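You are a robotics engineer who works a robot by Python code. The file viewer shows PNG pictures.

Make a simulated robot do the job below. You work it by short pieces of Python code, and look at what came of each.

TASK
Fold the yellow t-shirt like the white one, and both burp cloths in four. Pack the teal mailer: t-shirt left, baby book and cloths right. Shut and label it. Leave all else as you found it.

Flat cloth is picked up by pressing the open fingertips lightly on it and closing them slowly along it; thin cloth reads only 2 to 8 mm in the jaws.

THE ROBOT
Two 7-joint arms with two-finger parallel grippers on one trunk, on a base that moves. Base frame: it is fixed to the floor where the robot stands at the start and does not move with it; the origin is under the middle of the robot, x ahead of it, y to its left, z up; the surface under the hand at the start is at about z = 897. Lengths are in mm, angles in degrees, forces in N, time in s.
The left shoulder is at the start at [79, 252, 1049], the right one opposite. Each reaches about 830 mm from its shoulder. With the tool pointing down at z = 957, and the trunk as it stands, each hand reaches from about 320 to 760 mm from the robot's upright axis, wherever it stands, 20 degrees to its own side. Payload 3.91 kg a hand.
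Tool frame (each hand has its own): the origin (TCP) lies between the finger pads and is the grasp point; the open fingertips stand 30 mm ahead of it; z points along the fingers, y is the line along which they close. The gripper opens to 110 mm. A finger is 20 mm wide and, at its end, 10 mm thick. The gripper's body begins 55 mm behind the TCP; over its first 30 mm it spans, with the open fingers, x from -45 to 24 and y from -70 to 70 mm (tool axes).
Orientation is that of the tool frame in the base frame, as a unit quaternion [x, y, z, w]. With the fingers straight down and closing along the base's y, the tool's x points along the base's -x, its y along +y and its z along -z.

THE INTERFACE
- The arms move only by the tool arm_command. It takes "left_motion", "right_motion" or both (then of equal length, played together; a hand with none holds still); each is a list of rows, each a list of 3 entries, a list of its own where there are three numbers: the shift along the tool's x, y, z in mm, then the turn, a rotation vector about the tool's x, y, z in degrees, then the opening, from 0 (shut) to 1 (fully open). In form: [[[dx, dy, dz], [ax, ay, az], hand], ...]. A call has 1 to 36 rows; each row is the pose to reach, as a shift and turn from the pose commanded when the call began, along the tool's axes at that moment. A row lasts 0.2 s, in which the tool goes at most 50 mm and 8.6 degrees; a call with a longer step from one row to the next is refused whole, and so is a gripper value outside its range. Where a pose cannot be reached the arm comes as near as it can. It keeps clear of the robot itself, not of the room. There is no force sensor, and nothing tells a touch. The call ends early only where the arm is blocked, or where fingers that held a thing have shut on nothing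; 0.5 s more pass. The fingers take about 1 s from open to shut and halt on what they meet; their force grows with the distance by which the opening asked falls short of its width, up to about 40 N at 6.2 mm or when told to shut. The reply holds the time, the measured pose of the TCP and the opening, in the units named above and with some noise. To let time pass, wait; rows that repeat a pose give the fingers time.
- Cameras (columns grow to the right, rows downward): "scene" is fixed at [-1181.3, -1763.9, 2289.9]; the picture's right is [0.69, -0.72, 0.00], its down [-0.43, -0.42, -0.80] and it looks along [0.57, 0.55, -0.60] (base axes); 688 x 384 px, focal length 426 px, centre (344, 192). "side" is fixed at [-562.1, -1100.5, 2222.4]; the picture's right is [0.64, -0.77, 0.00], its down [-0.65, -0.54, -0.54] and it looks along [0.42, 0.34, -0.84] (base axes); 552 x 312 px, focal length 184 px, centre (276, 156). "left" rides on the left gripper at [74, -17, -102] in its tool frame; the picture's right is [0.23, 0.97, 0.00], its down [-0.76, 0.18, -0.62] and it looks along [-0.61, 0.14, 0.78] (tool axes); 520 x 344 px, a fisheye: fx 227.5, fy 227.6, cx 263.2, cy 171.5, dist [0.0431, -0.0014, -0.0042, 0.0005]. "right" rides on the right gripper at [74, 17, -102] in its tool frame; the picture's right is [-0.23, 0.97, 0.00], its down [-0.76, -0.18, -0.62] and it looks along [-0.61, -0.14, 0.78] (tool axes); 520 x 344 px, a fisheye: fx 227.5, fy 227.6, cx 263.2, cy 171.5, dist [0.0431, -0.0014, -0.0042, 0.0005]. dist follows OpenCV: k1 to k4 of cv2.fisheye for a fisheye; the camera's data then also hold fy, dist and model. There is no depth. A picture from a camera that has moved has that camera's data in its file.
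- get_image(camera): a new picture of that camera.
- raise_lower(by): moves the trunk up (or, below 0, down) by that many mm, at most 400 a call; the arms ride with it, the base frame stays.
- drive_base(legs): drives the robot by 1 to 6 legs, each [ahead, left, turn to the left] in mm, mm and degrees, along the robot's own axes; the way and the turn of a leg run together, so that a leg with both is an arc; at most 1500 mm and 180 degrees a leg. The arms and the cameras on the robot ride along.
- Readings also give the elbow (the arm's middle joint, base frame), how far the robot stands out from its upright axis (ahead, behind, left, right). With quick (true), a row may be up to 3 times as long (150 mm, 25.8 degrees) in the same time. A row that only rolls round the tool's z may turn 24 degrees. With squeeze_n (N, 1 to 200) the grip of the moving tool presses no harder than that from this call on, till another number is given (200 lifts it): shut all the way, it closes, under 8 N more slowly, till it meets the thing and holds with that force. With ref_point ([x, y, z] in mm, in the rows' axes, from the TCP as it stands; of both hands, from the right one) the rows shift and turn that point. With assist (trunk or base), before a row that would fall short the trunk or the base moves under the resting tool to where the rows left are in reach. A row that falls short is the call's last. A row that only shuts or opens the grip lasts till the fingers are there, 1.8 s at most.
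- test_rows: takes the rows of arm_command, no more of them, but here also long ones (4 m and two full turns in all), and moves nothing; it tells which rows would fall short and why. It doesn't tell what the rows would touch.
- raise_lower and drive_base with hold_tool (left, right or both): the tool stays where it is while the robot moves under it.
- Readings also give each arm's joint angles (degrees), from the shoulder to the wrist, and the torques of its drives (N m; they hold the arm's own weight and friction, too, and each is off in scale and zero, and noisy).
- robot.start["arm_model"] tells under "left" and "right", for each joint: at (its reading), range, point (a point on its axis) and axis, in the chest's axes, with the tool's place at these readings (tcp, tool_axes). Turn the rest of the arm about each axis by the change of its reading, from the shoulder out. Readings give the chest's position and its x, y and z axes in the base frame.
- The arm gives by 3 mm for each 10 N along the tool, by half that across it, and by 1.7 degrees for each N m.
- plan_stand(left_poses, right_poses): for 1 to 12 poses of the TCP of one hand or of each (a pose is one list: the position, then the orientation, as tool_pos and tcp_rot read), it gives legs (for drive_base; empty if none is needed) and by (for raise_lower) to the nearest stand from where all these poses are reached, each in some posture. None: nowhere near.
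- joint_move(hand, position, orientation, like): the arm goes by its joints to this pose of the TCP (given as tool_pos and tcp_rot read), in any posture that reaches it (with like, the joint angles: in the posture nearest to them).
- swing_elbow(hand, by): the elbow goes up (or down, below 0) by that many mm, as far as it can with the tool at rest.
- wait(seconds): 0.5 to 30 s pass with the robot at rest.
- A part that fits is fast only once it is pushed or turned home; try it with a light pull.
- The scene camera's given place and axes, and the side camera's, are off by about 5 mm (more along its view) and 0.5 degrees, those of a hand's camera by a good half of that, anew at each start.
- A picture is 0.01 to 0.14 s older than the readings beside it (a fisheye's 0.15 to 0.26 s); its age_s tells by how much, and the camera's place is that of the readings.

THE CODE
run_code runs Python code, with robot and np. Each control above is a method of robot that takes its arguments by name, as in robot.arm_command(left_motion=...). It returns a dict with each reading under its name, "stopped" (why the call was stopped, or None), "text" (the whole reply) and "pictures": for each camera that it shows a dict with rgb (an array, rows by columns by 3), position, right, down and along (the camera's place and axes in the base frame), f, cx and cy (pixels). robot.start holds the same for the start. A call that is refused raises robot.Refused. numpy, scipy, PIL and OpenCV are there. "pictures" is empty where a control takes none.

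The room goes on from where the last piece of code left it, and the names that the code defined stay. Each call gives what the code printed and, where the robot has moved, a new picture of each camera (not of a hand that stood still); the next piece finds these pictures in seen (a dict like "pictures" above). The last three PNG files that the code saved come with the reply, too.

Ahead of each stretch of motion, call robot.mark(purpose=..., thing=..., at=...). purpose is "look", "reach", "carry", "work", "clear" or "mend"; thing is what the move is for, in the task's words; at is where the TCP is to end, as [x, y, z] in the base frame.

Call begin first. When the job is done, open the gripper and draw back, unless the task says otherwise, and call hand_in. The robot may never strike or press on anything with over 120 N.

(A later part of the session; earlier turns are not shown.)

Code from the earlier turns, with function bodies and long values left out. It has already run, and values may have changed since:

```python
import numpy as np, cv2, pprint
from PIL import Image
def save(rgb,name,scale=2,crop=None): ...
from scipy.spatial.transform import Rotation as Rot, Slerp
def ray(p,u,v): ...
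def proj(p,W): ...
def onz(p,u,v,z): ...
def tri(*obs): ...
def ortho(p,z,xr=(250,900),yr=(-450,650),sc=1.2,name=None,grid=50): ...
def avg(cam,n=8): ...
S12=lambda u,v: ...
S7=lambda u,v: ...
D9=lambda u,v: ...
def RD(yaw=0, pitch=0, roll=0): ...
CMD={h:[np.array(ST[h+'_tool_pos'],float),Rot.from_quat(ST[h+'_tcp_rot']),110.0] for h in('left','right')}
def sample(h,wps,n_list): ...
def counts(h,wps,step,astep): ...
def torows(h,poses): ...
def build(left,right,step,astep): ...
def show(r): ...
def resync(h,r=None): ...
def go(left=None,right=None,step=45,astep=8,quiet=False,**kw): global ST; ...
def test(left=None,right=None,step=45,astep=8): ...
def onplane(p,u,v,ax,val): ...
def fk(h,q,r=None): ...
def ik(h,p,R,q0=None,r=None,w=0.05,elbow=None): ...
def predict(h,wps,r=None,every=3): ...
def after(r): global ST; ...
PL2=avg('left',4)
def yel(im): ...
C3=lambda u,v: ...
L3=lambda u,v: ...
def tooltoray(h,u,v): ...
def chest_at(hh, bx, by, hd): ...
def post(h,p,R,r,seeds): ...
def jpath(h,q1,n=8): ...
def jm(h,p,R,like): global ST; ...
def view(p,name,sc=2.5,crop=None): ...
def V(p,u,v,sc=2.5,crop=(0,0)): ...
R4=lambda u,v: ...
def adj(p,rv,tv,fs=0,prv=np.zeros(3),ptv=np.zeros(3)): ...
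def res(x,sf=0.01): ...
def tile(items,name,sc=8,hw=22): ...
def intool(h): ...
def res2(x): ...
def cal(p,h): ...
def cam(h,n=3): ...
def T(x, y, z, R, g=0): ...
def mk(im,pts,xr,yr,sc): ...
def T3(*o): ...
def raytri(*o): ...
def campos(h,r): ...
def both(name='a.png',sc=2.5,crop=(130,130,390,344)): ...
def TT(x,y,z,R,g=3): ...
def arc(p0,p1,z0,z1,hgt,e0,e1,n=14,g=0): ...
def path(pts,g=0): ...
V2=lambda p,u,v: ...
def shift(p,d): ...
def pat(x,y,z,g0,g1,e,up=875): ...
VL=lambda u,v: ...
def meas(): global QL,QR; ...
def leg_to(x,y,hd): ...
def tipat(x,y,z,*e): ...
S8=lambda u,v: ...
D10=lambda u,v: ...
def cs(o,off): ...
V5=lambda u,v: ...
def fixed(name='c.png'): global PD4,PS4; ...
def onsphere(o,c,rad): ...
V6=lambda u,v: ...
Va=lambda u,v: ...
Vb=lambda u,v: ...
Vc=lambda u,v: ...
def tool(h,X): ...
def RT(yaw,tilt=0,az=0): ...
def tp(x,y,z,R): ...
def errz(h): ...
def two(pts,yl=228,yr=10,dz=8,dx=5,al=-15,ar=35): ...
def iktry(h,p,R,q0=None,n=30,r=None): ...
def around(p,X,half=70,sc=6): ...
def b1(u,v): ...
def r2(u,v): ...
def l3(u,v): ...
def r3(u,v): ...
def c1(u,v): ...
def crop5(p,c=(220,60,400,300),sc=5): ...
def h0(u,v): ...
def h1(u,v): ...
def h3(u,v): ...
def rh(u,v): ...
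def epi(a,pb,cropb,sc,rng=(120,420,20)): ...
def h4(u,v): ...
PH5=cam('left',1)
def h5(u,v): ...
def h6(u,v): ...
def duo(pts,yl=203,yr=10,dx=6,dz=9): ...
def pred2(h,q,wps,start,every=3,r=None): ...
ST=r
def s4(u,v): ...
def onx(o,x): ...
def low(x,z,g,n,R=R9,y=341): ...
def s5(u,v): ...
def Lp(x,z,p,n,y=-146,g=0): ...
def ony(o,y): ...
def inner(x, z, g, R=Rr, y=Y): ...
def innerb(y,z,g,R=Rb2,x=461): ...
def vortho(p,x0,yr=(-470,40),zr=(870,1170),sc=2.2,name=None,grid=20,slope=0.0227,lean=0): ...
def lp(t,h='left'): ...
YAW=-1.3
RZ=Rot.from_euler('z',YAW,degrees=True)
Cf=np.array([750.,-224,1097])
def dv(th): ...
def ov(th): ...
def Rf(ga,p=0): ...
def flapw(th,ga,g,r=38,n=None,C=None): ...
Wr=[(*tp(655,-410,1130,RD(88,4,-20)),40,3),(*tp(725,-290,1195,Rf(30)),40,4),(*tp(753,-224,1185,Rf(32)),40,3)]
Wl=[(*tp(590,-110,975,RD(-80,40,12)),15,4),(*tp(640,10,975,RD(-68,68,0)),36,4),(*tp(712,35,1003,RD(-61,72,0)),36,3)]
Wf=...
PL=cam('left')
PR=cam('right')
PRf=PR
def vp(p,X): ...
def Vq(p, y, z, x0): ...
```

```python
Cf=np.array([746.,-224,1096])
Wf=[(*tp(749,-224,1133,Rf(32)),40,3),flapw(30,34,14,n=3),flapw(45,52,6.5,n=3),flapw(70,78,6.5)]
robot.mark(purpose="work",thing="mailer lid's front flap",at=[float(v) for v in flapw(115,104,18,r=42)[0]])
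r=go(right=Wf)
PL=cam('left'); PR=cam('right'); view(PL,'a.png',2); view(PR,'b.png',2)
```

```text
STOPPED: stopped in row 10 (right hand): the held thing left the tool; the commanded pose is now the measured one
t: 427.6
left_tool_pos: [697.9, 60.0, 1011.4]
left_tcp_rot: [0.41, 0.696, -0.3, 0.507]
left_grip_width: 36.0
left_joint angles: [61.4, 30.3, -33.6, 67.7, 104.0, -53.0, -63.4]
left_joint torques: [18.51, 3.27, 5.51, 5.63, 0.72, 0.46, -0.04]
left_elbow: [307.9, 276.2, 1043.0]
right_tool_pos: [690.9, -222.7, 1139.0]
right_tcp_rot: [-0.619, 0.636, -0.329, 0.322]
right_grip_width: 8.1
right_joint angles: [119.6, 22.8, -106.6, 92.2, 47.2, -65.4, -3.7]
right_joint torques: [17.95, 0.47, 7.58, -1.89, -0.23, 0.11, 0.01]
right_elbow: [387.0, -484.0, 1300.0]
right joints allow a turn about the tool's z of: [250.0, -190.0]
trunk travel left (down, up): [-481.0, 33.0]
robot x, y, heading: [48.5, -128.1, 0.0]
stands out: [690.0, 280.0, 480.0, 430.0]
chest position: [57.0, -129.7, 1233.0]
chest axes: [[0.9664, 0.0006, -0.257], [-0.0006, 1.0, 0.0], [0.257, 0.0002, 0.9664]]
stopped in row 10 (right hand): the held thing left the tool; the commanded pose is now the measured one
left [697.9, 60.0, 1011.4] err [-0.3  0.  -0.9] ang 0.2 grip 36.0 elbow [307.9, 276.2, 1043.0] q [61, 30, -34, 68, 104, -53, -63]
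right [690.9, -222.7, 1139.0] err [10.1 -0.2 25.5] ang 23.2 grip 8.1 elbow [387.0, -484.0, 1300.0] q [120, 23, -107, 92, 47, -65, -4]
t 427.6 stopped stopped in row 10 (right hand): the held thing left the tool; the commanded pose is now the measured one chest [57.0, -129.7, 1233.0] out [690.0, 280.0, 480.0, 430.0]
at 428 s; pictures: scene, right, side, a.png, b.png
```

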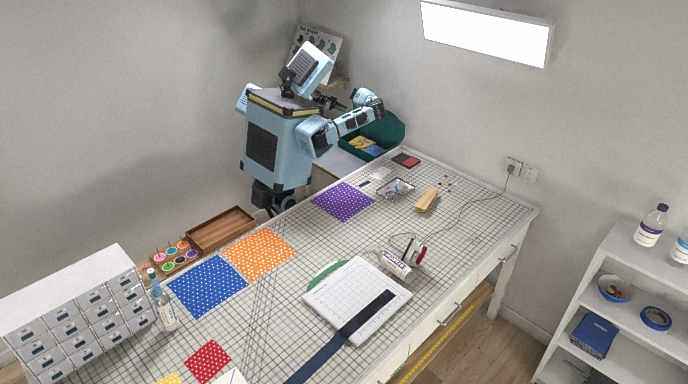

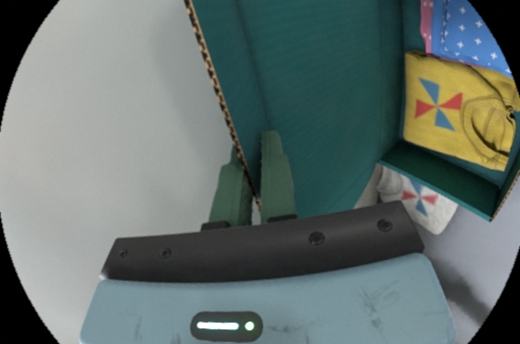

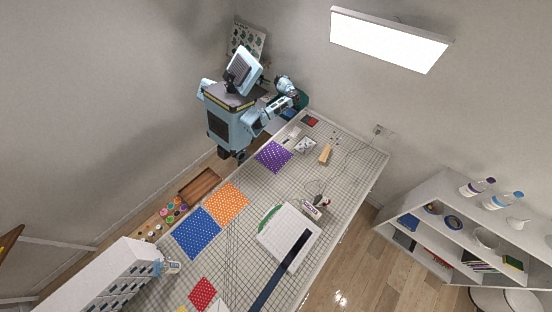

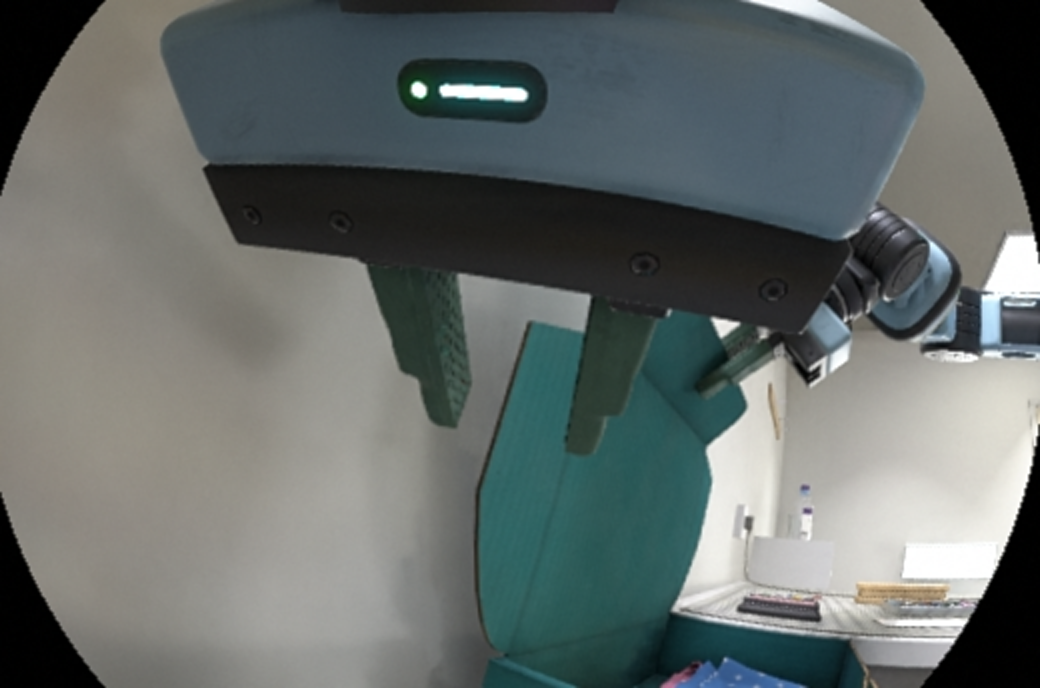

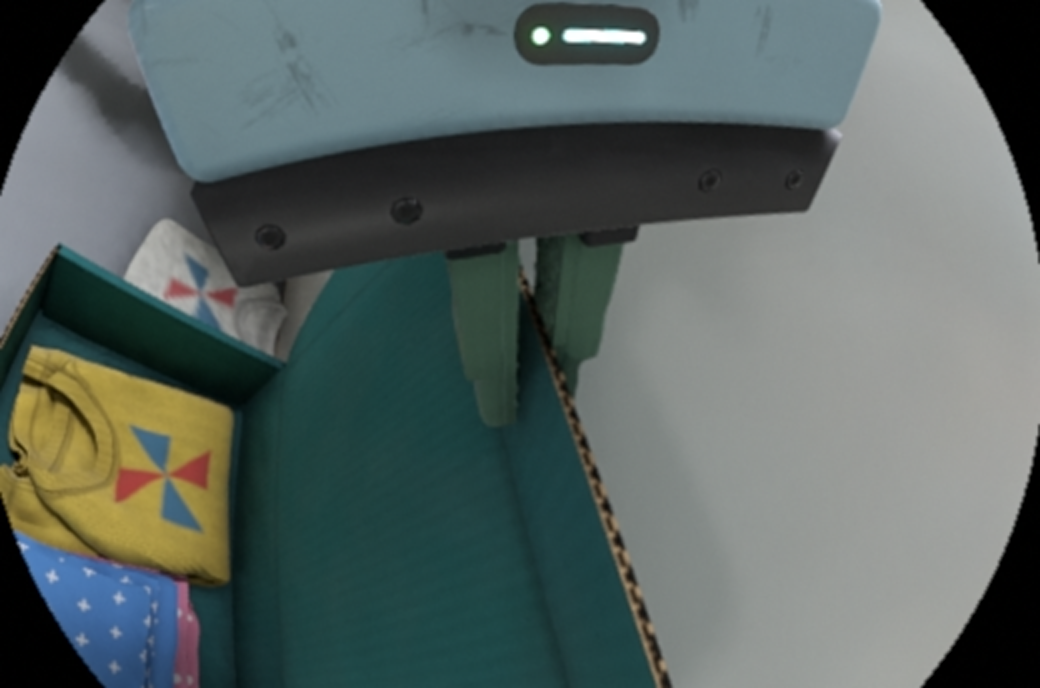

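```python
def linedir(p,pts,sc=2,crop=(0,0)):
    # direction in the box's xz-plane from the camera to a line that runs along the box's y
    out=[]
    for uv in pts:
        d=RZ.inv().apply(ray(*V(p,*uv,sc,crop))); out.append(np.degrees(np.arctan2(d[2],d[0])))
    return np.array(out)
def camxz(p):
    c=np.array(p['position']); return np.array([c[0]-(c[1]+224)*0.0227,c[2]])
def hitc(o,ang,c,rad):
    d=np.array([np.cos(np.radians(ang)),np.sin(np.radians(ang))]); f=o-np.array(c); b=f@d; D=b*b-f@f+rad*rad
    if D<0: return [o-b*d]
    return [o+(-b-np.sqrt(D))*d,o+(-b+np.sqrt(D))*d]
o=camxz(PR); print(o)
for nm,pts in [('edge',[(522,275),(560,380),(610,520),(665,685)]),('crease',[(505,450),(530,560),(565,680)]),('hinge',[(282,368),(276,500),(285,650)]),('floor',[(235,415),(232,600)])]:
    print(nm,linedir(PR,pts).round(1))
o0=camxz(PRf); print(o0)
for nm,pts in [('edge',[(467,430),(527,680)]),('crease',[(402,530),(425,680)]),('hinge',[(311,412)]),('floor',[(297,455),(300,610)])]:
    print(nm,linedir(PRf,pts).round(1))
R=CMD['right'][1]; print('tip',CMD['right'][0]+R.apply([0,0,30]),R.apply([0,0,1]))
```

```text
[ 599.12402205 1178.41912937]
edge [-19.3 -19.4 -19.2 -19.2]
crease [-29.7 -30.1 -29.8]
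hinge [-60.8 -60.7 -60.4]
floor [-66.9 -66.1]
[ 667.82238503 1282.48423631]
edge [-56.9 -56.7]
crease [-67.7 -67.9]
hinge [-78.9]
floor [-80.8 -81. ]
tip [ 715.41682803 -223.29580905 1121.7208173 ] [ 0.8172276  -0.0198603  -0.57597276]
at 428 s; pictures: none, as the robot has not moved
```

```python
Cf=np.array([741.,-224,1096]); CMD['right'][2]=8.5
Wf=[flapw(66,77,8.5),flapw(87,98,8.5),flapw(100,104,13,r=40,n=2),flapw(116,105,19,r=42,n=3)]
r=go(right=Wf)
PL=cam('left'); PR=cam('right'); view(PL,'a.png',2); view(PR,'b.png',2)
```

```text
left [697.6, 60.4, 1012.0] err [-0.6  0.4 -0.3] ang 0.3 grip 36.0 elbow [308.9, 276.0, 1042.8] q [62, 30, -34, 68, 104, -53, -64]
right [676.4, -222.6, 1065.4] err [ 0.3 -0.1  3.4] ang 0.9 grip 20.2 elbow [399.0, -457.0, 1184.0] q [100, 18, -122, 89, -26, -88, 35]
t 430.4 stopped None chest [56.3, -129.6, 1233.3] out [690.0, 280.0, 480.0, 400.0]
at 430 s; pictures: scene, right, side, a.png, b.png
```

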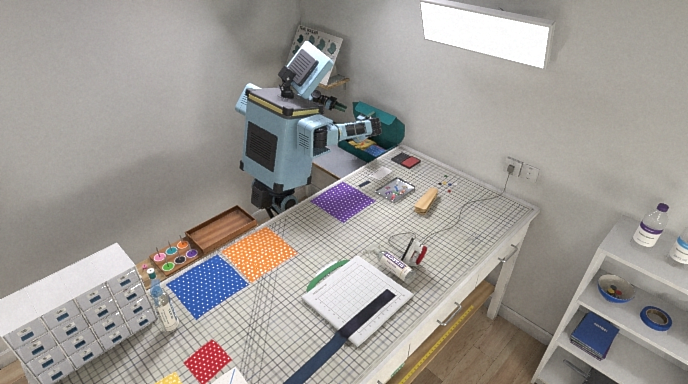

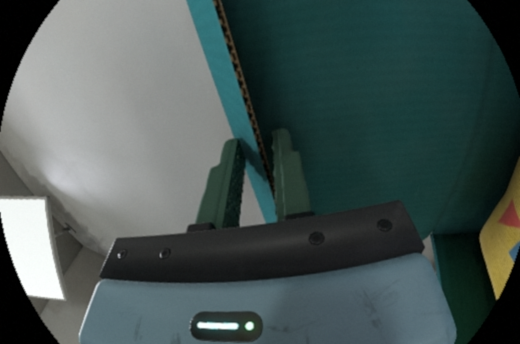

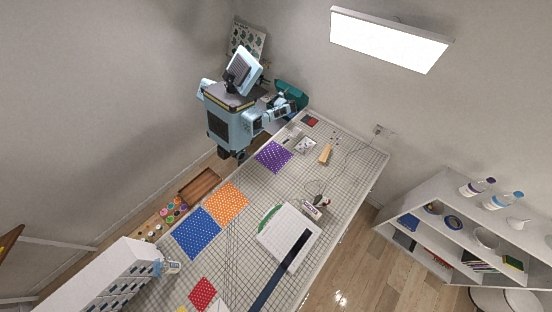

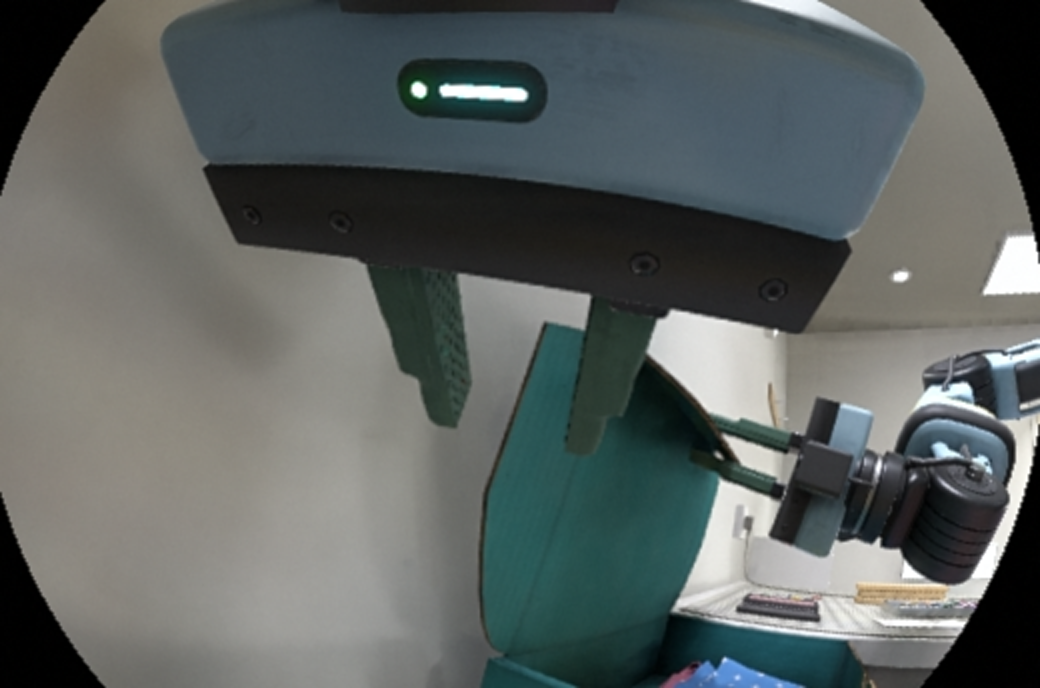

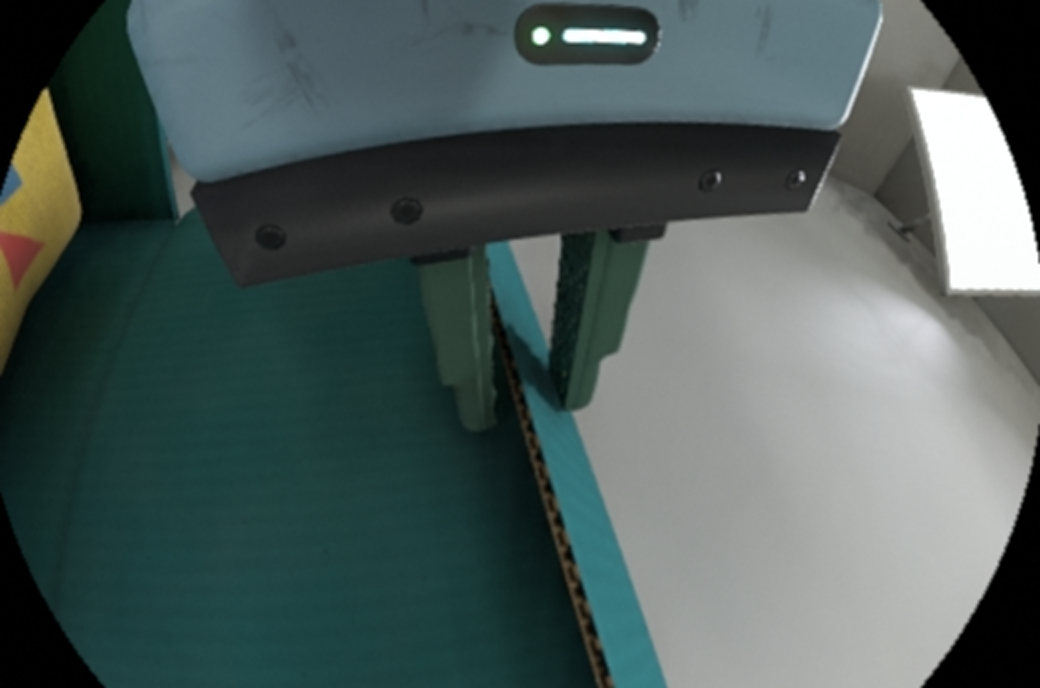

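```python
def flapstate(p,edge,crease,H=(749,898),sc=2):
    o=camxz(p); ae=linedir(p,edge,sc); ac=linedir(p,crease,sc); print('dirs',ae.round(1),ac.round(1),'cam',o.round())
    for C in hitc(o,ac.mean(),H,199):
        phi=np.degrees(np.arctan2(H[0]-C[0],C[1]-H[1]))
        if not -20<phi<95: continue
        for E in hitc(o,ae.mean(),C,65):
            d=E-C; a=np.degrees(np.arctan2(-d[0],d[1]))%360
            print('crease',C.round(),'phi %.1f'%phi,'edge',E.round(),'flap abs %.1f rel %.1f'%(a,a-phi))
flapstate(PR,[(520,400),(565,550),(600,680)],[(515,260),(590,450),(662,680)])
print(linedir(PR,[(176,222),(110,370),(62,560)]), hitc(camxz(PR),linedir(PR,[(176,222),(110,370),(62,560)]).mean(),(749,898),0.1))
for nm,uv in [('top',(546,324)),('chamfer',(486,495)),('rim back',(487,660))]:
    print(nm,[ony(V(PL,*uv,2),y).tolist() for y in((1,) if nm!='rim back' else (-46,))])
```

```text
dirs [25.  25.4 25.2] [31.  32.2 31.8] cam [ 589. 1019.]
crease [ 592. 1020.] phi 52.0 edge [534. 992.] flap abs 115.6 rel 63.5
crease [ 592. 1020.] phi 52.0 edge [ 651. 1048.] flap abs 294.8 rel 242.8
crease [ 710. 1093.] phi 11.3 edge [ 660. 1052.] flap abs 129.5 rel 118.1
crease [ 710. 1093.] phi 11.3 edge [ 774. 1105.] flap abs 280.9 rel 269.6
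[-33.56565496 -34.15417082 -34.5530635 ] [array([754.68999171, 906.40693854])]
top [[730.0, 1.0, 1055.0]]
chamfer [[741.0, 1.0, 975.0]]
rim back [[750.0, -46.0, 889.0]]
at 430 s; pictures: none, as the robot has not moved
```

```python
robot.mark(purpose="clear",thing="mailer lid's front flap",at=[670,-223,1090])
r=go(right=[(*tp(698,-224,1094,Rf(96)),64,4)])
PL=cam('left'); PR=cam('right'); view(PL,'a.png',2); view(PR,'b.png',2)
```

```text
left [698.6, 60.5, 1012.8] err [0.4 0.5 0.5] ang 0.3 grip 36.0 elbow [308.9, 276.9, 1043.1] q [62, 30, -34, 68, 104, -53, -63]
right [669.2, -224.3, 1090.4] err [ 1.  -1.  -0.5] ang 0.2 grip 64.5 elbow [396.8, -478.0, 1218.1] q [106, 21, -119, 99, -14, -84, 29]
t 431.7 stopped None chest [57.9, -129.7, 1232.6] out [690.0, 280.0, 480.0, 420.0]
at 432 s; pictures: scene, right, side, a.png, b.png
```

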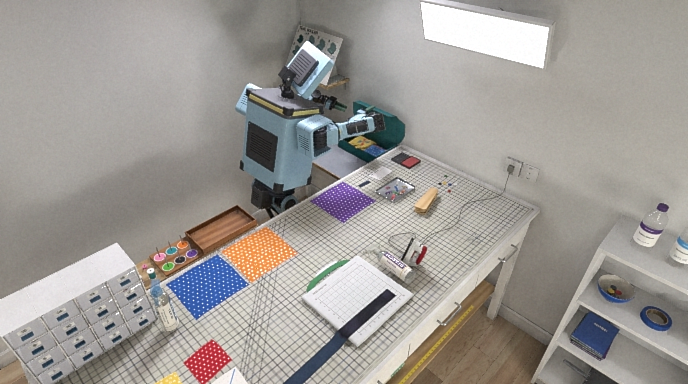

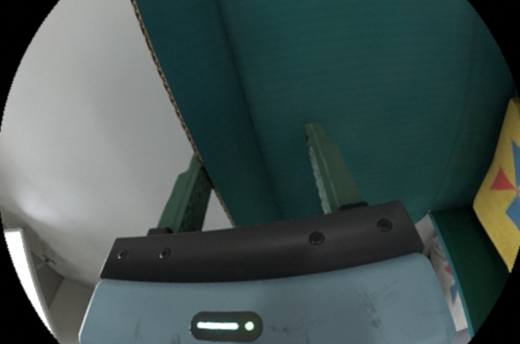

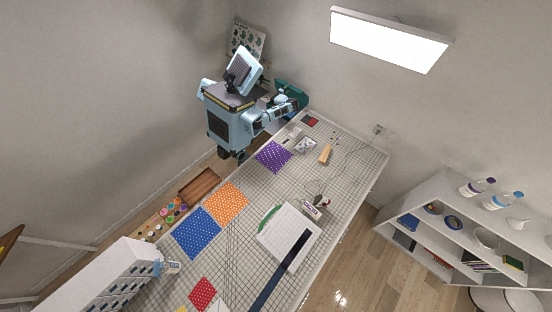

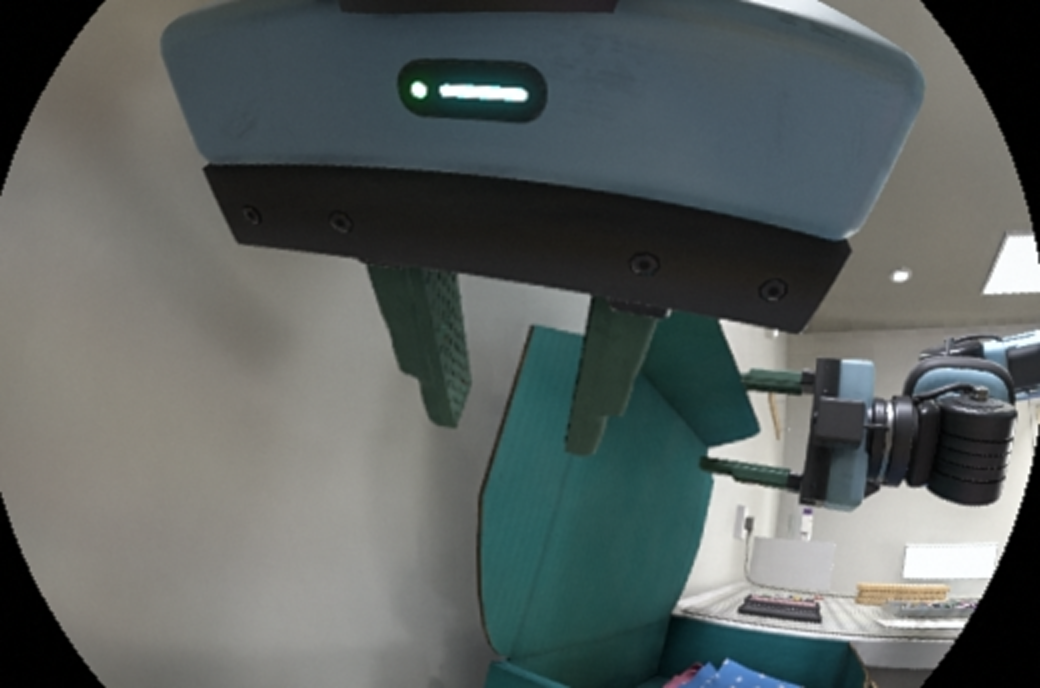

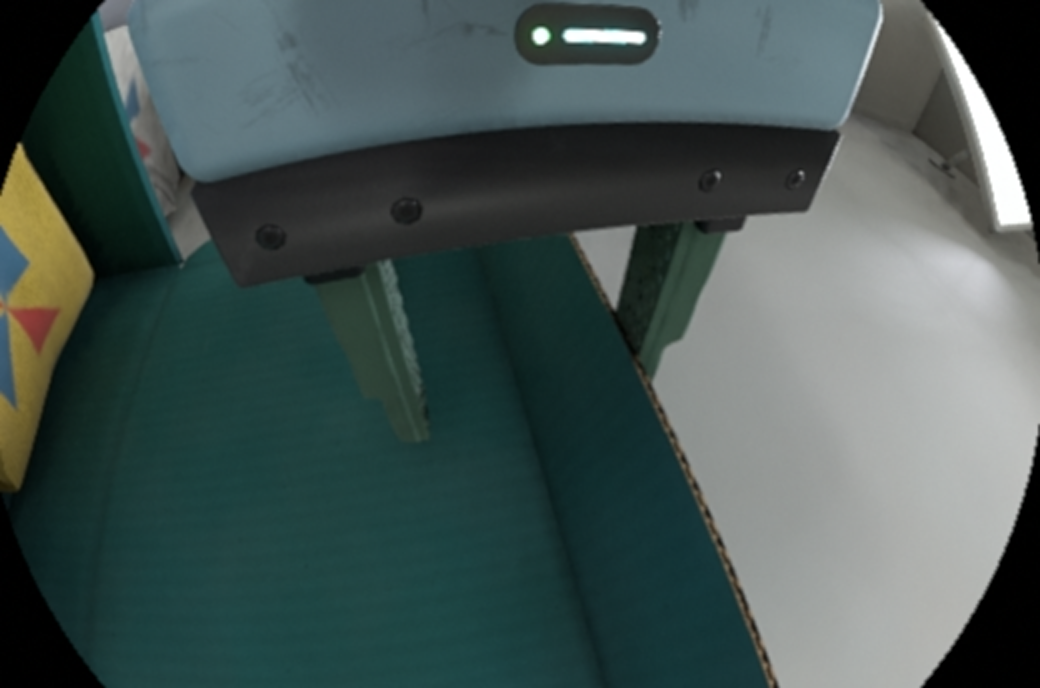

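```python
flapstate(PR,[(600,290),(700,500),(772,680)],[(500,320),(550,500),(603,680)],H=(755,904))
print(linedir(PR,[(182,266),(130,420),(92,620)]))
for nm,uv in [('top',(531,326)),('chamfer',(481,497))]: print(nm,ony(V(PL,*uv,2),1))
Wr=[(*tp(660,-235,1105,Rf(92)),60,2),(*tp(635,-340,1075,Rot.from_rotvec(0.5*(RD(61,72,0)*Rf(92).inv()).as_rotvec())*Rf(92)),45),(*tp(670,-455,1030,RD(58,72,0)),36),(*tp(718,-474,1018,RD(59,72,0)),36,2)]
predict('right',Wr,every=2); test(right=Wr)
```

```text
dirs [32.8 33.2 33.5] [15.7 15.5 15.6] cam [ 575. 1059.]
crease [ 681. 1089.] phi 21.8 edge [ 616. 1086.] flap abs 92.5 rel 70.7
crease [ 681. 1089.] phi 21.8 edge [ 710. 1147.] flap abs 333.8 rel 312.0
crease [ 722. 1100.] phi 9.5 edge [ 659. 1114.] flap abs 78.1 rel 68.6
crease [ 722. 1100.] phi 9.5 edge [ 736. 1164.] flap abs 348.2 rel 338.7
[-39.25953932 -39.58589834 -40.50009364]
top [7.390e+02 1.000e+00 1.055e+03]
chamfer [744.   1. 974.]
0 [ 649. -229. 1097.] err 0.0 0.0 [107, 24, -118, 105, -12, -86, 28] elbow [ 393. -490. 1227.] wrist [ 460. -224. 1084.]
2 [ 627. -251. 1101.] err 0.0 0.0 [109, 31, -117, 114, -8, -82, 29] elbow [ 377. -529. 1237.] wrist [ 437. -255. 1109.]
4 [ 621. -285. 1096.] err 0.0 0.0 [111, 42, -115, 119, -4, -68, 34] elbow [ 344. -582. 1241.] wrist [ 436. -309. 1129.]
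6 [ 615. -318. 1091.] err 0.0 0.0 [112, 52, -114, 120, 0, -50, 39] elbow [ 305. -626. 1243.] wrist [ 440. -367. 1144.]
8 [ 610. -352. 1086.] err 0.0 0.0 [114, 60, -115, 118, 8, -31, 40] elbow [ 265. -657. 1245.] wrist [ 448. -426. 1153.]
10 [ 622. -388. 1072.] err 0.0 0.0 [118, 63, -121, 109, 17, -9, 42] elbow [ 250. -667. 1252.] wrist [ 478. -487. 1146.]
12 [ 635. -425. 1059.] err 0.0 0.0 [123, 61, -131, 96, 20, 13, 50] elbow [ 256. -662. 1264.] wrist [ 510. -547. 1132.]
14 [ 648. -461. 1046.] err 0.0 0.0 [120, 57, -135, 80, 22, 36, 60] elbow [ 274. -650. 1257.] wrist [ 543. -605. 1111.]
16 [ 679. -489. 1033.] err 0.0 0.0 [112, 50, -134, 59, 25, 53, 66] elbow [ 311. -620. 1233.] wrist [ 585. -643. 1092.]
17 [ 703. -498. 1027.] err 0.0 0.0 [106, 43, -132, 45, 26, 61, 68] elbow [ 335. -594. 1212.] wrist [ 610. -653. 1086.]
18 rows: every row is in reach
at 432 s; pictures: scene, side
```

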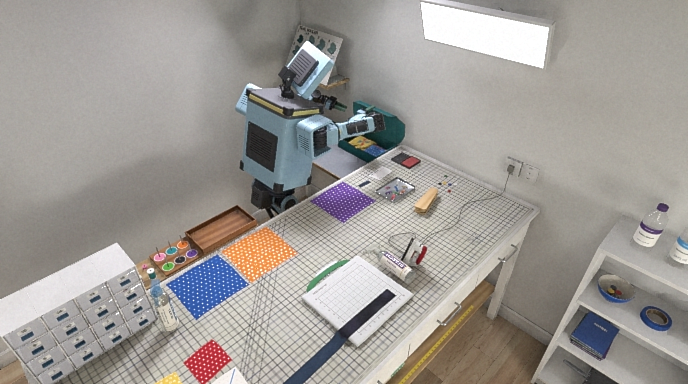

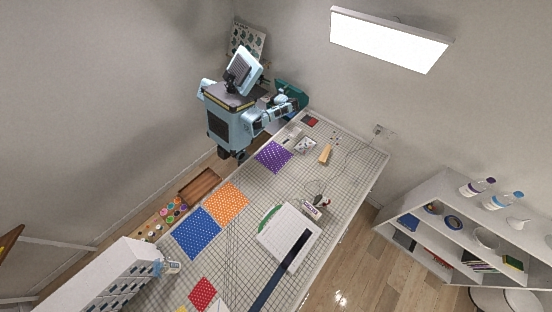

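```python
robot.mark(purpose="reach",thing="mailer lid's right wing",at=[float(v) for v in Wr[-1][0]])
r=go(right=Wr)
PL=cam('left'); PR=cam('right'); view(PL,'a.png',2); view(PR,'b.png',2)
```

```text
left [698.1, 60.3, 1012.3] err [-0.1  0.3  0. ] ang 0.2 grip 36.0 elbow [308.9, 276.0, 1043.0] q [62, 30, -34, 68, 104, -53, -64]
right [703.1, -499.1, 1026.4] err [-0.2 -0.6 -0.9] ang 0.4 grip 35.6 elbow [330.9, -597.2, 1202.1] q [102, 45, -123, 44, 18, 60, 72]
t 435.8 stopped None chest [56.9, -129.9, 1233.3] out [690.0, 280.0, 480.0, 580.0]
at 436 s; pictures: scene, right, side, a.png, b.png
```

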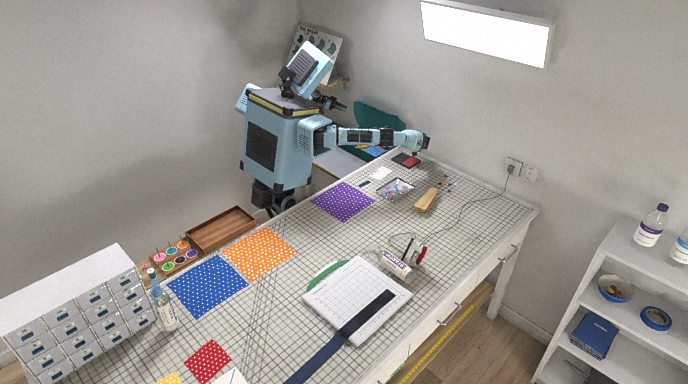

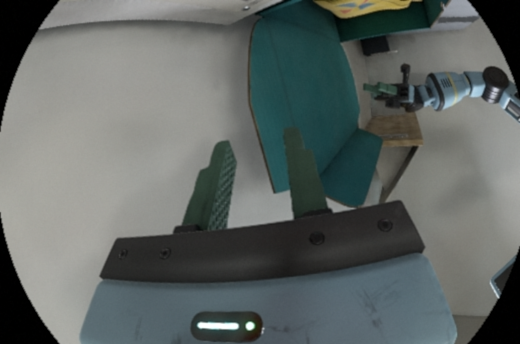

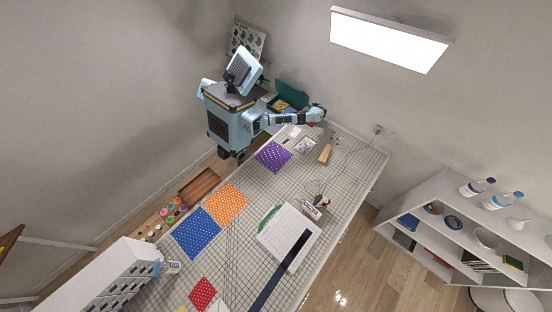

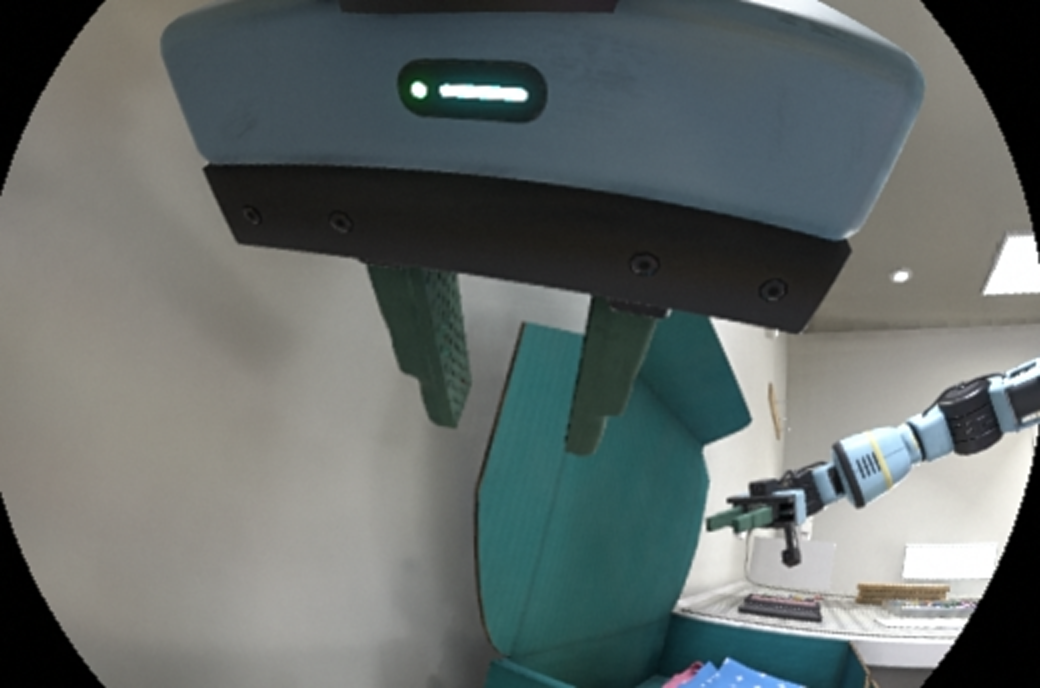

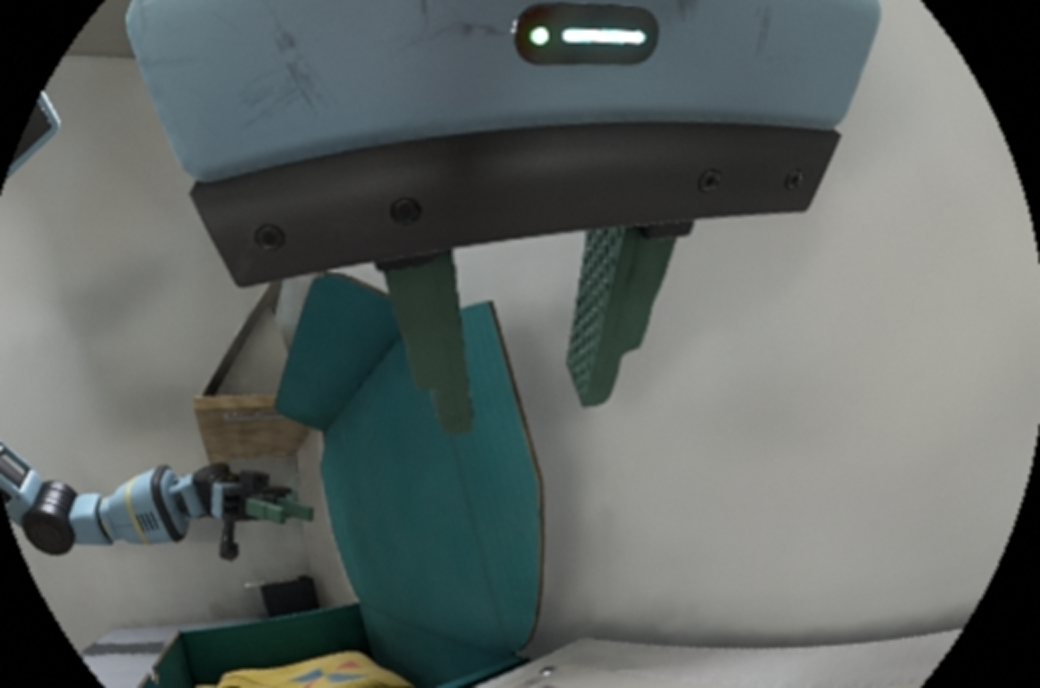

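```python
from scipy.optimize import least_squares
WP=[(0,0),(2,8),(8,20),(18,30),(35,42),(60,54),(87,62),(168,62),(191,0)]
HW=155.5; LP=199.
def M(m):
    # m: dict x,y,z,yaw,phi,tf,tl,tr -> functions for points
    Rz=Rot.from_euler('z',m['yaw'],degrees=True); H=np.array([m['x'],m['y'],m['z']]); ph=np.radians(m['phi'])
    u=np.array([-np.sin(ph),0,np.cos(ph)]); n=np.array([-np.cos(ph),0,-np.sin(ph)]); Yv=np.array([0,1.,0])
    def W(s,uu,w,off=0):
        t=np.radians(m['tl'] if s>0 else m['tr'])
        wd=s*np.cos(t)*Yv+np.sin(t)*n; od=s*np.sin(t)*Yv-np.cos(t)*n
        return H+Rz.apply(s*HW*Yv+uu*u+w*wd+off*od)
    def F(y,r,off=0):
        t=np.radians(m['tf']); return H+Rz.apply(y*Yv+LP*u+r*(np.cos(t)*u+np.sin(t)*n)+off*(np.sin(t)*u-np.cos(t)*n))
    def B(x,y,z): return H+Rz.apply([x,y,z])
    def Pn(uu,y,off=0): return H+Rz.apply(uu*u+y*Yv-off*n)
    return W,F,B,Pn
def lines(m):
    W,F,B,Pn=M(m); L=[]
    for s in(1,-1):
        L.append([W(s,*q) for q in WP]+[W(s,0,0)])
        L.append([B(0,s*158,0),B(-201,s*158,0)]); L.append([B(0,s*168,0),B(-204,s*168,0),B(-204,s*168,-72)])
    L.append([F(150,0),F(150,52),F(146,61),F(137,65),F(-137,65),F(-146,61),F(-150,52),F(-150,0),F(150,0)])
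    L.append([B(0,158,0),B(0,-158,0)]); L.append([B(-203,168,0),B(-203,-168,0)])
    return L
def overlay(p,m,name,sc=2,crop=None):
    im=cv2.resize(np.clip(p['rgb'][::-1,::-1]*1.25,0,255).astype(np.uint8),None,fx=sc,fy=sc,interpolation=cv2.INTER_CUBIC)
    for l in lines(m):
        P=np.concatenate([np.linspace(a,b,max(2,int(np.linalg.norm(a-b)/6))) for a,b in zip(l[:-1],l[1:])])
        uv=proj(p,P)
        for q in uv:
            if abs(q).max()<2000: cv2.circle(im,(int(round((519-q[0]+.5)*sc-.5)),int(round((343-q[1]+.5)*sc-.5))),1,(255,60,60),-1)
    if crop: im=im[crop[1]*sc:crop[3]*sc,crop[0]*sc:crop[2]*sc]
    Image.fromarray(im).save(name)
def fit(m0,keys,obs,prior=None):
    def f(v):
        m=dict(m0); m.update(zip(keys,v)); fn=dict(zip('WFBP',M(m))); e=[]
        for o,(k,*a) in obs: e+=list(proj(o[0],fn[k](*a))-np.array(o[1:]))
        for k,s in (prior or {}).items(): e.append((m[k]-m0[k])/s)
        return e
    s=least_squares(f,[m0[k] for k in keys]); m=dict(m0); m.update(zip(keys,np.round(s.x,1).tolist())); print(m,'res',np.round(s.fun,1).tolist()); return m
m0=dict(x=749,y=-215,z=888,yaw=-1.3,phi=2,tf=60,tl=0,tr=0)
oL=[(V(PL,523,324,2),('W',1,168,62)),(V(PL,477,497,2),('W',1,87,62)),(V(PL,709,480,2),('W',-1,168,62)),(V(PL,703,445,2),('F',-150,0)),(V(PL,751,421,2),('F',-146,62)),(V(PL,490,661,2),('B',0,168,0)),(V(PL,672,612,2),('B',0,-163,0)),(V(PL,857,640,2),('B',-202,-163,0))]
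mL=fit(m0,['x','y','z','yaw','phi','tf'],oL,dict(y=2,yaw=1))
m0=dict(x=755,y=-221,z=900,yaw=-1.3,phi=2,tf=60,tl=0,tr=0)
oR=[(V(PR,492,302,2),('W',-1,168,62)),(V(PR,542,478,2),('W',-1,87,62)),(V(PR,321,470,2),('W',1,168,62)),(V(PR,324,430,2),('F',150,0)),(V(PR,277,412,2),('F',146,62)),(V(PR,319,274,2),('F',-146,62)),(V(PR,523,655,2),('B',0,-168,0)),(V(PR,360,603,2),('B',0,160,0)),(V(PR,182,632,2),('B',-202,160,0))]
mR=fit(m0,['x','y','z','yaw','phi','tf'],oR,dict(y=2,yaw=1))
overlay(PL,mL,'a.png'); overlay(PR,mR,'b.png')
for h,p in(('right',PL),('left',PR)):
    for s in(-1,1):
        X=np.array(ST[h+'_tool_pos'])+Rot.from_quat(ST[h+'_tcp_rot']).apply([0,s*23,30]); uv=proj(p,X); print(h,X.round(),((519-uv[0])*2).round(),((343-uv[1])*2).round())
```

```text
{'x': 739.8, 'y': -215.5, 'z': 886.4, 'yaw': -2.6, 'phi': 2.5, 'tf': 64.2, 'tl': 0, 'tr': 0} res [0.6, -1.3, 1.0, 0.2, -0.9, 2.4, -0.5, 2.5, -1.2, 0.5, -1.3, -2.4, 0.3, 1.0, 2.3, 1.5, -0.2, -1.3]
{'x': 761.3, 'y': -223.2, 'z': 902.0, 'yaw': -2.3, 'phi': 3.4, 'tf': 66.5, 'tl': 0, 'tr': 0} res [0.6, -1.2, 1.3, -1.2, 0.2, 2.9, -0.9, 0.8, 1.1, 0.3, -1.3, -0.5, -2.1, -0.9, -0.5, 1.4, 2.2, 3.0, -1.1, -1.0]
right [ 737. -486. 1017.] 702.0 506.0
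right [ 698. -463. 1017.] 728.0 507.0
left [ 692.   24. 1003.] 271.0 523.0
left [ 732.   46. 1003.] 299.0 521.0
at 436 s; pictures: a.png, b.png
```

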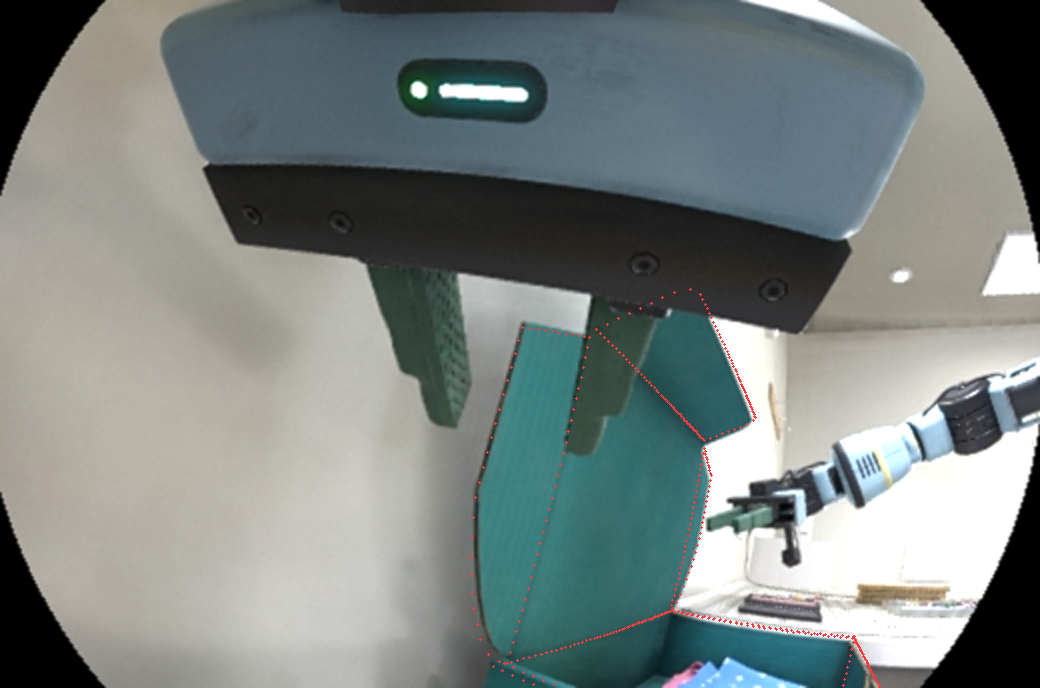

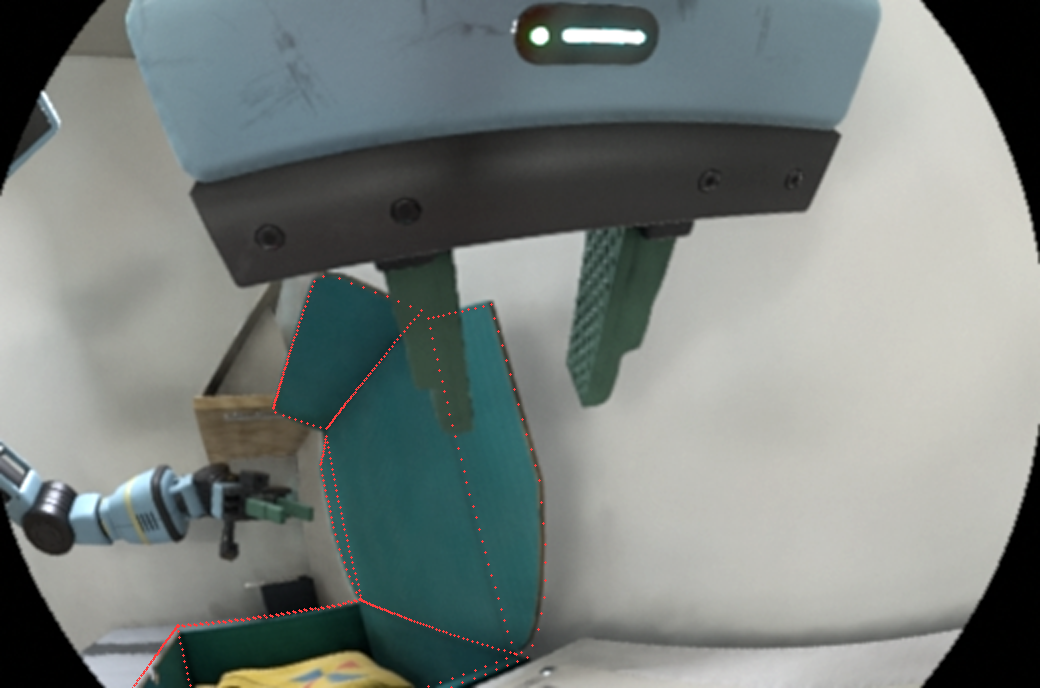

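```python
MM={1:dict(mL,yaw=-2.2,x=741.0),-1:dict(mR,yaw=-2.2,x=761.5)}
def wingw(s,th,ga,g,phi,phih=None,pitch=72,w0=38,u0=128,off=None,n=None):
    m=dict(MM[s],phi=phi,tl=th,tr=th); W=M(m)[0]
    phih=phi if phih is None else phih
    R=Rot.from_euler('z',m['yaw'],degrees=True)*Rot.from_euler('y',-phih,degrees=True)*RD(-s*(90-ga),pitch,0)
    mu=np.radians(th-ga)
    if off is None: off=1.5+(9.5*np.cos(np.radians(pitch))*np.sin(mu) if mu>0 else (62-w0)*np.tan(-mu))
    P=W(s,u0,w0,off); tip=P-s*g/2*R.apply([0,1,0])
    return (*tp(*tip,R),g,n)
def seqA(s):
    ph=MM[s]['phi']
    return [wingw(s,0,30,36,ph,w0=76,off=11,n=2),wingw(s,0,30,36,ph,off=19,n=3)]
def seqB(s):
    return [wingw(s,22,34,8,4,n=4),wingw(s,42,54,8,5),wingw(s,62,74,8,6),wingw(s,81,93,8,7)]
def seqC(s):
    return [wingw(s,94,80,30,8,7,n=3),wingw(s,100,58,44,10,4,68),wingw(s,100,36,50,13,0,64)]
def seqD(s):
    return [wingw(s,100,35,50,26,0,61,n=3),wingw(s,100,35,50,38,0,58,n=3),wingw(s,100,35,50,50,0,55,n=3)]
for s,h in((1,'left'),(-1,'right')):
    print(h); predict(h,seqA(s)+seqB(s)+seqC(s)+seqD(s),every=3)
test(left=seqA(1)+seqB(1)+seqC(1)+seqD(1),right=seqA(-1)+seqB(-1)+seqC(-1)+seqD(-1))
for s in(1,-1): print([ (w[0]+w[1].apply([0,0,30])).round().tolist() for w in seqA(s)], M(MM[s])[0](s,128,62).round())
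```

```text
left
0 [ 712.   46. 1017.] err 0.0 0.0 [64, 27, -34, 64, 104, -53, -66] elbow [ 322.  260. 1049.] wrist [ 625.  205. 1074.]
3 [ 730.    7. 1023.] err 0.0 0.0 [68, 22, -36, 58, 102, -52, -67] elbow [ 342.  230. 1057.] wrist [ 643.  167. 1078.]
6 [ 722.   -3. 1022.] err 0.0 0.0 [65, 23, -37, 64, 99, -47, -63] elbow [ 333.  236. 1047.] wrist [ 629.  154. 1075.]
9 [ 705.   -4. 1021.] err 0.0 0.0 [60, 27, -39, 78, 87, -36, -46] elbow [ 307.  257. 1028.] wrist [ 589.  138. 1070.]
12 [ 686.  -18. 1018.] err 0.0 0.0 [45, 15, -25, 93, 33, -38, -8] elbow [262. 199. 961.] wrist [ 527.   77. 1062.]
15 [ 672.  -36. 1016.] err 0.0 0.0 [35, -6, -15, 98, -7, -42, 5] elbow [219.  79. 929.] wrist [4.900e+02 1.000e+00 1.055e+03]
18 [ 664.  -56. 1014.] err 0.0 0.0 [32, -17, -13, 97, -26, -39, 11] elbow [199.  19. 935.] wrist [ 478.  -44. 1050.]
21 [ 657.  -66. 1014.] err 0.0 0.0 [36, -2, -20, 100, 1, -44, 3] elbow [222.  99. 929.] wrist [ 482.   -6. 1058.]
24 [ 649.  -59. 1015.] err 0.0 0.0 [45, 14, -25, 98, 40, -51, -14] elbow [264. 188. 960.] wrist [ 515.   57. 1083.]
27 [ 637.  -50. 1010.] err 0.0 0.0 [50, 18, -26, 92, 62, -60, -29] elbow [284. 213. 983.] wrist [ 544.   91. 1096.]
30 [615. -49. 993.] err 0.0 0.0 [48, 20, -27, 96, 60, -61, -27] elbow [271. 222. 976.] wrist [ 526.   89. 1088.]
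33 [599. -49. 972.] err 0.0 0.0 [45, 21, -28, 98, 57, -62, -25] elbow [259. 227. 969.] wrist [ 512.   85. 1075.]
35 [590. -49. 956.] err 0.0 0.0 [44, 21, -29, 99, 56, -63, -25] elbow [253. 229. 965.] wrist [ 506.   82. 1065.]
right
0 [ 714. -484. 1033.] err 0.0 0.0 [103, 43, -122, 45, 19, 58, 70] elbow [ 335. -592. 1203.] wrist [ 618. -638. 1089.]
3 [ 731. -444. 1038.] err 0.0 0.0 [103, 41, -121, 47, 20, 52, 69] elbow [ 345. -579. 1205.] wrist [ 632. -597. 1092.]
6 [ 725. -434. 1038.] err 0.0 0.0 [104, 43, -120, 55, 20, 45, 67] elbow [ 336. -591. 1210.] wrist [ 620. -583. 1090.]
9 [ 710. -432. 1036.] err 0.0 0.0 [104, 51, -116, 71, 24, 28, 62] elbow [ 307. -623. 1212.] wrist [ 583. -564. 1086.]
12 [ 691. -416. 1034.] err 0.0 0.0 [74, 57, -73, 92, 18, -9, 55] elbow [ 259. -644. 1131.] wrist [ 526. -499. 1078.]
15 [ 679. -396. 1032.] err 0.0 0.0 [59, 48, -55, 102, -6, -39, 69] elbow [ 255. -614. 1067.] wrist [ 495. -420. 1070.]
18 [ 672. -377. 1030.] err 0.0 0.0 [57, 42, -54, 104, -13, -53, 72] elbow [ 265. -588. 1044.] wrist [ 486. -374. 1066.]
21 [ 666. -366. 1029.] err 0.0 0.0 [62, 50, -60, 104, 0, -36, 65] elbow [ 258. -619. 1078.] wrist [ 487. -413. 1074.]
24 [ 658. -372. 1031.] err 0.0 0.0 [97, 58, -102, 98, 33, -6, 50] elbow [ 276. -648. 1195.] wrist [ 515. -478. 1099.]
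27 [ 645. -380. 1026.] err 0.0 0.0 [122, 50, -137, 90, 25, 19, 67] elbow [ 302. -624. 1273.] wrist [ 541. -514. 1112.]
30 [ 623. -380. 1008.] err 0.0 0.0 [123, 51, -139, 94, 24, 17, 67] elbow [ 297. -629. 1276.] wrist [ 524. -511. 1103.]
33 [ 607. -379.  987.] err 0.0 0.0 [123, 51, -141, 96, 23, 14, 66] elbow [ 296. -630. 1274.] wrist [ 511. -506. 1091.]
35 [ 598. -378.  972.] err 0.0 0.0 [122, 51, -142, 97, 23, 12, 66] elbow [ 297. -629. 1271.] wrist [ 504. -502. 1081.]
36 rows: every row is in reach
[[739.0, 7.0, 1014.0], [746.0, -31.0, 1014.0]] [ 744.    2. 1014.]
[[741.0, -445.0, 1030.0], [750.0, -407.0, 1030.0]] [ 746. -440. 1030.]
at 436 s; pictures: scene, side
```

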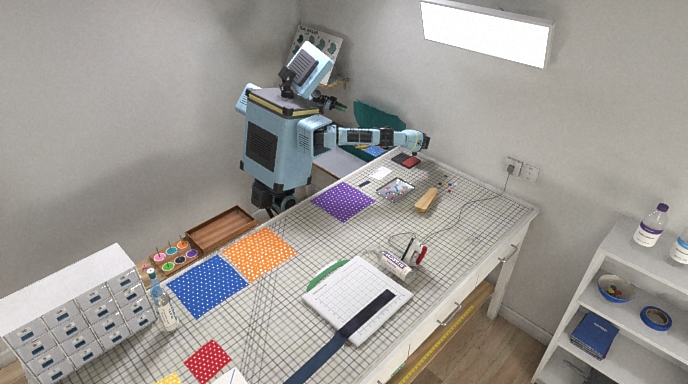

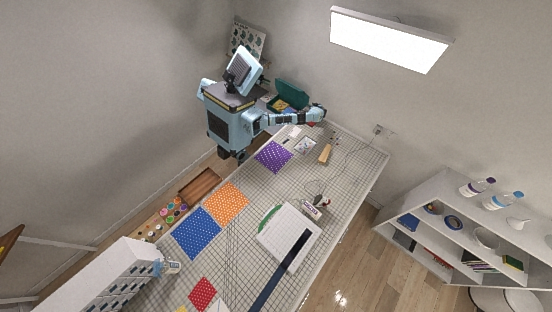

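```python
robot.mark(purpose="reach",thing="mailer lid's side wings",at=[float(v) for v in seqA(-1)[-1][0]])
r=go(left=seqA(1),right=seqA(-1))
PL=cam('left'); PR=cam('right'); overlay(PL,MM[1],'a.png'); overlay(PR,MM[-1],'b.png')
```

```text
left [731.8, -5.8, 1023.9] err [-0.4 -0.   0.8] ang 0.3 grip 36.0 elbow [343.8, 221.9, 1055.0] q [68, 20, -35, 58, 101, -51, -67]
right [735.6, -432.6, 1038.1] err [ 1.1 -1.1 -0.3] ang 0.2 grip 35.6 elbow [348.0, -574.9, 1202.9] q [103, 40, -120, 47, 19, 50, 70]
t 437.9 stopped None chest [57.3, -129.5, 1233.3] out [720.0, 280.0, 430.0, 530.0]
at 438 s; pictures: scene, right, left, side, a.png, b.png
```

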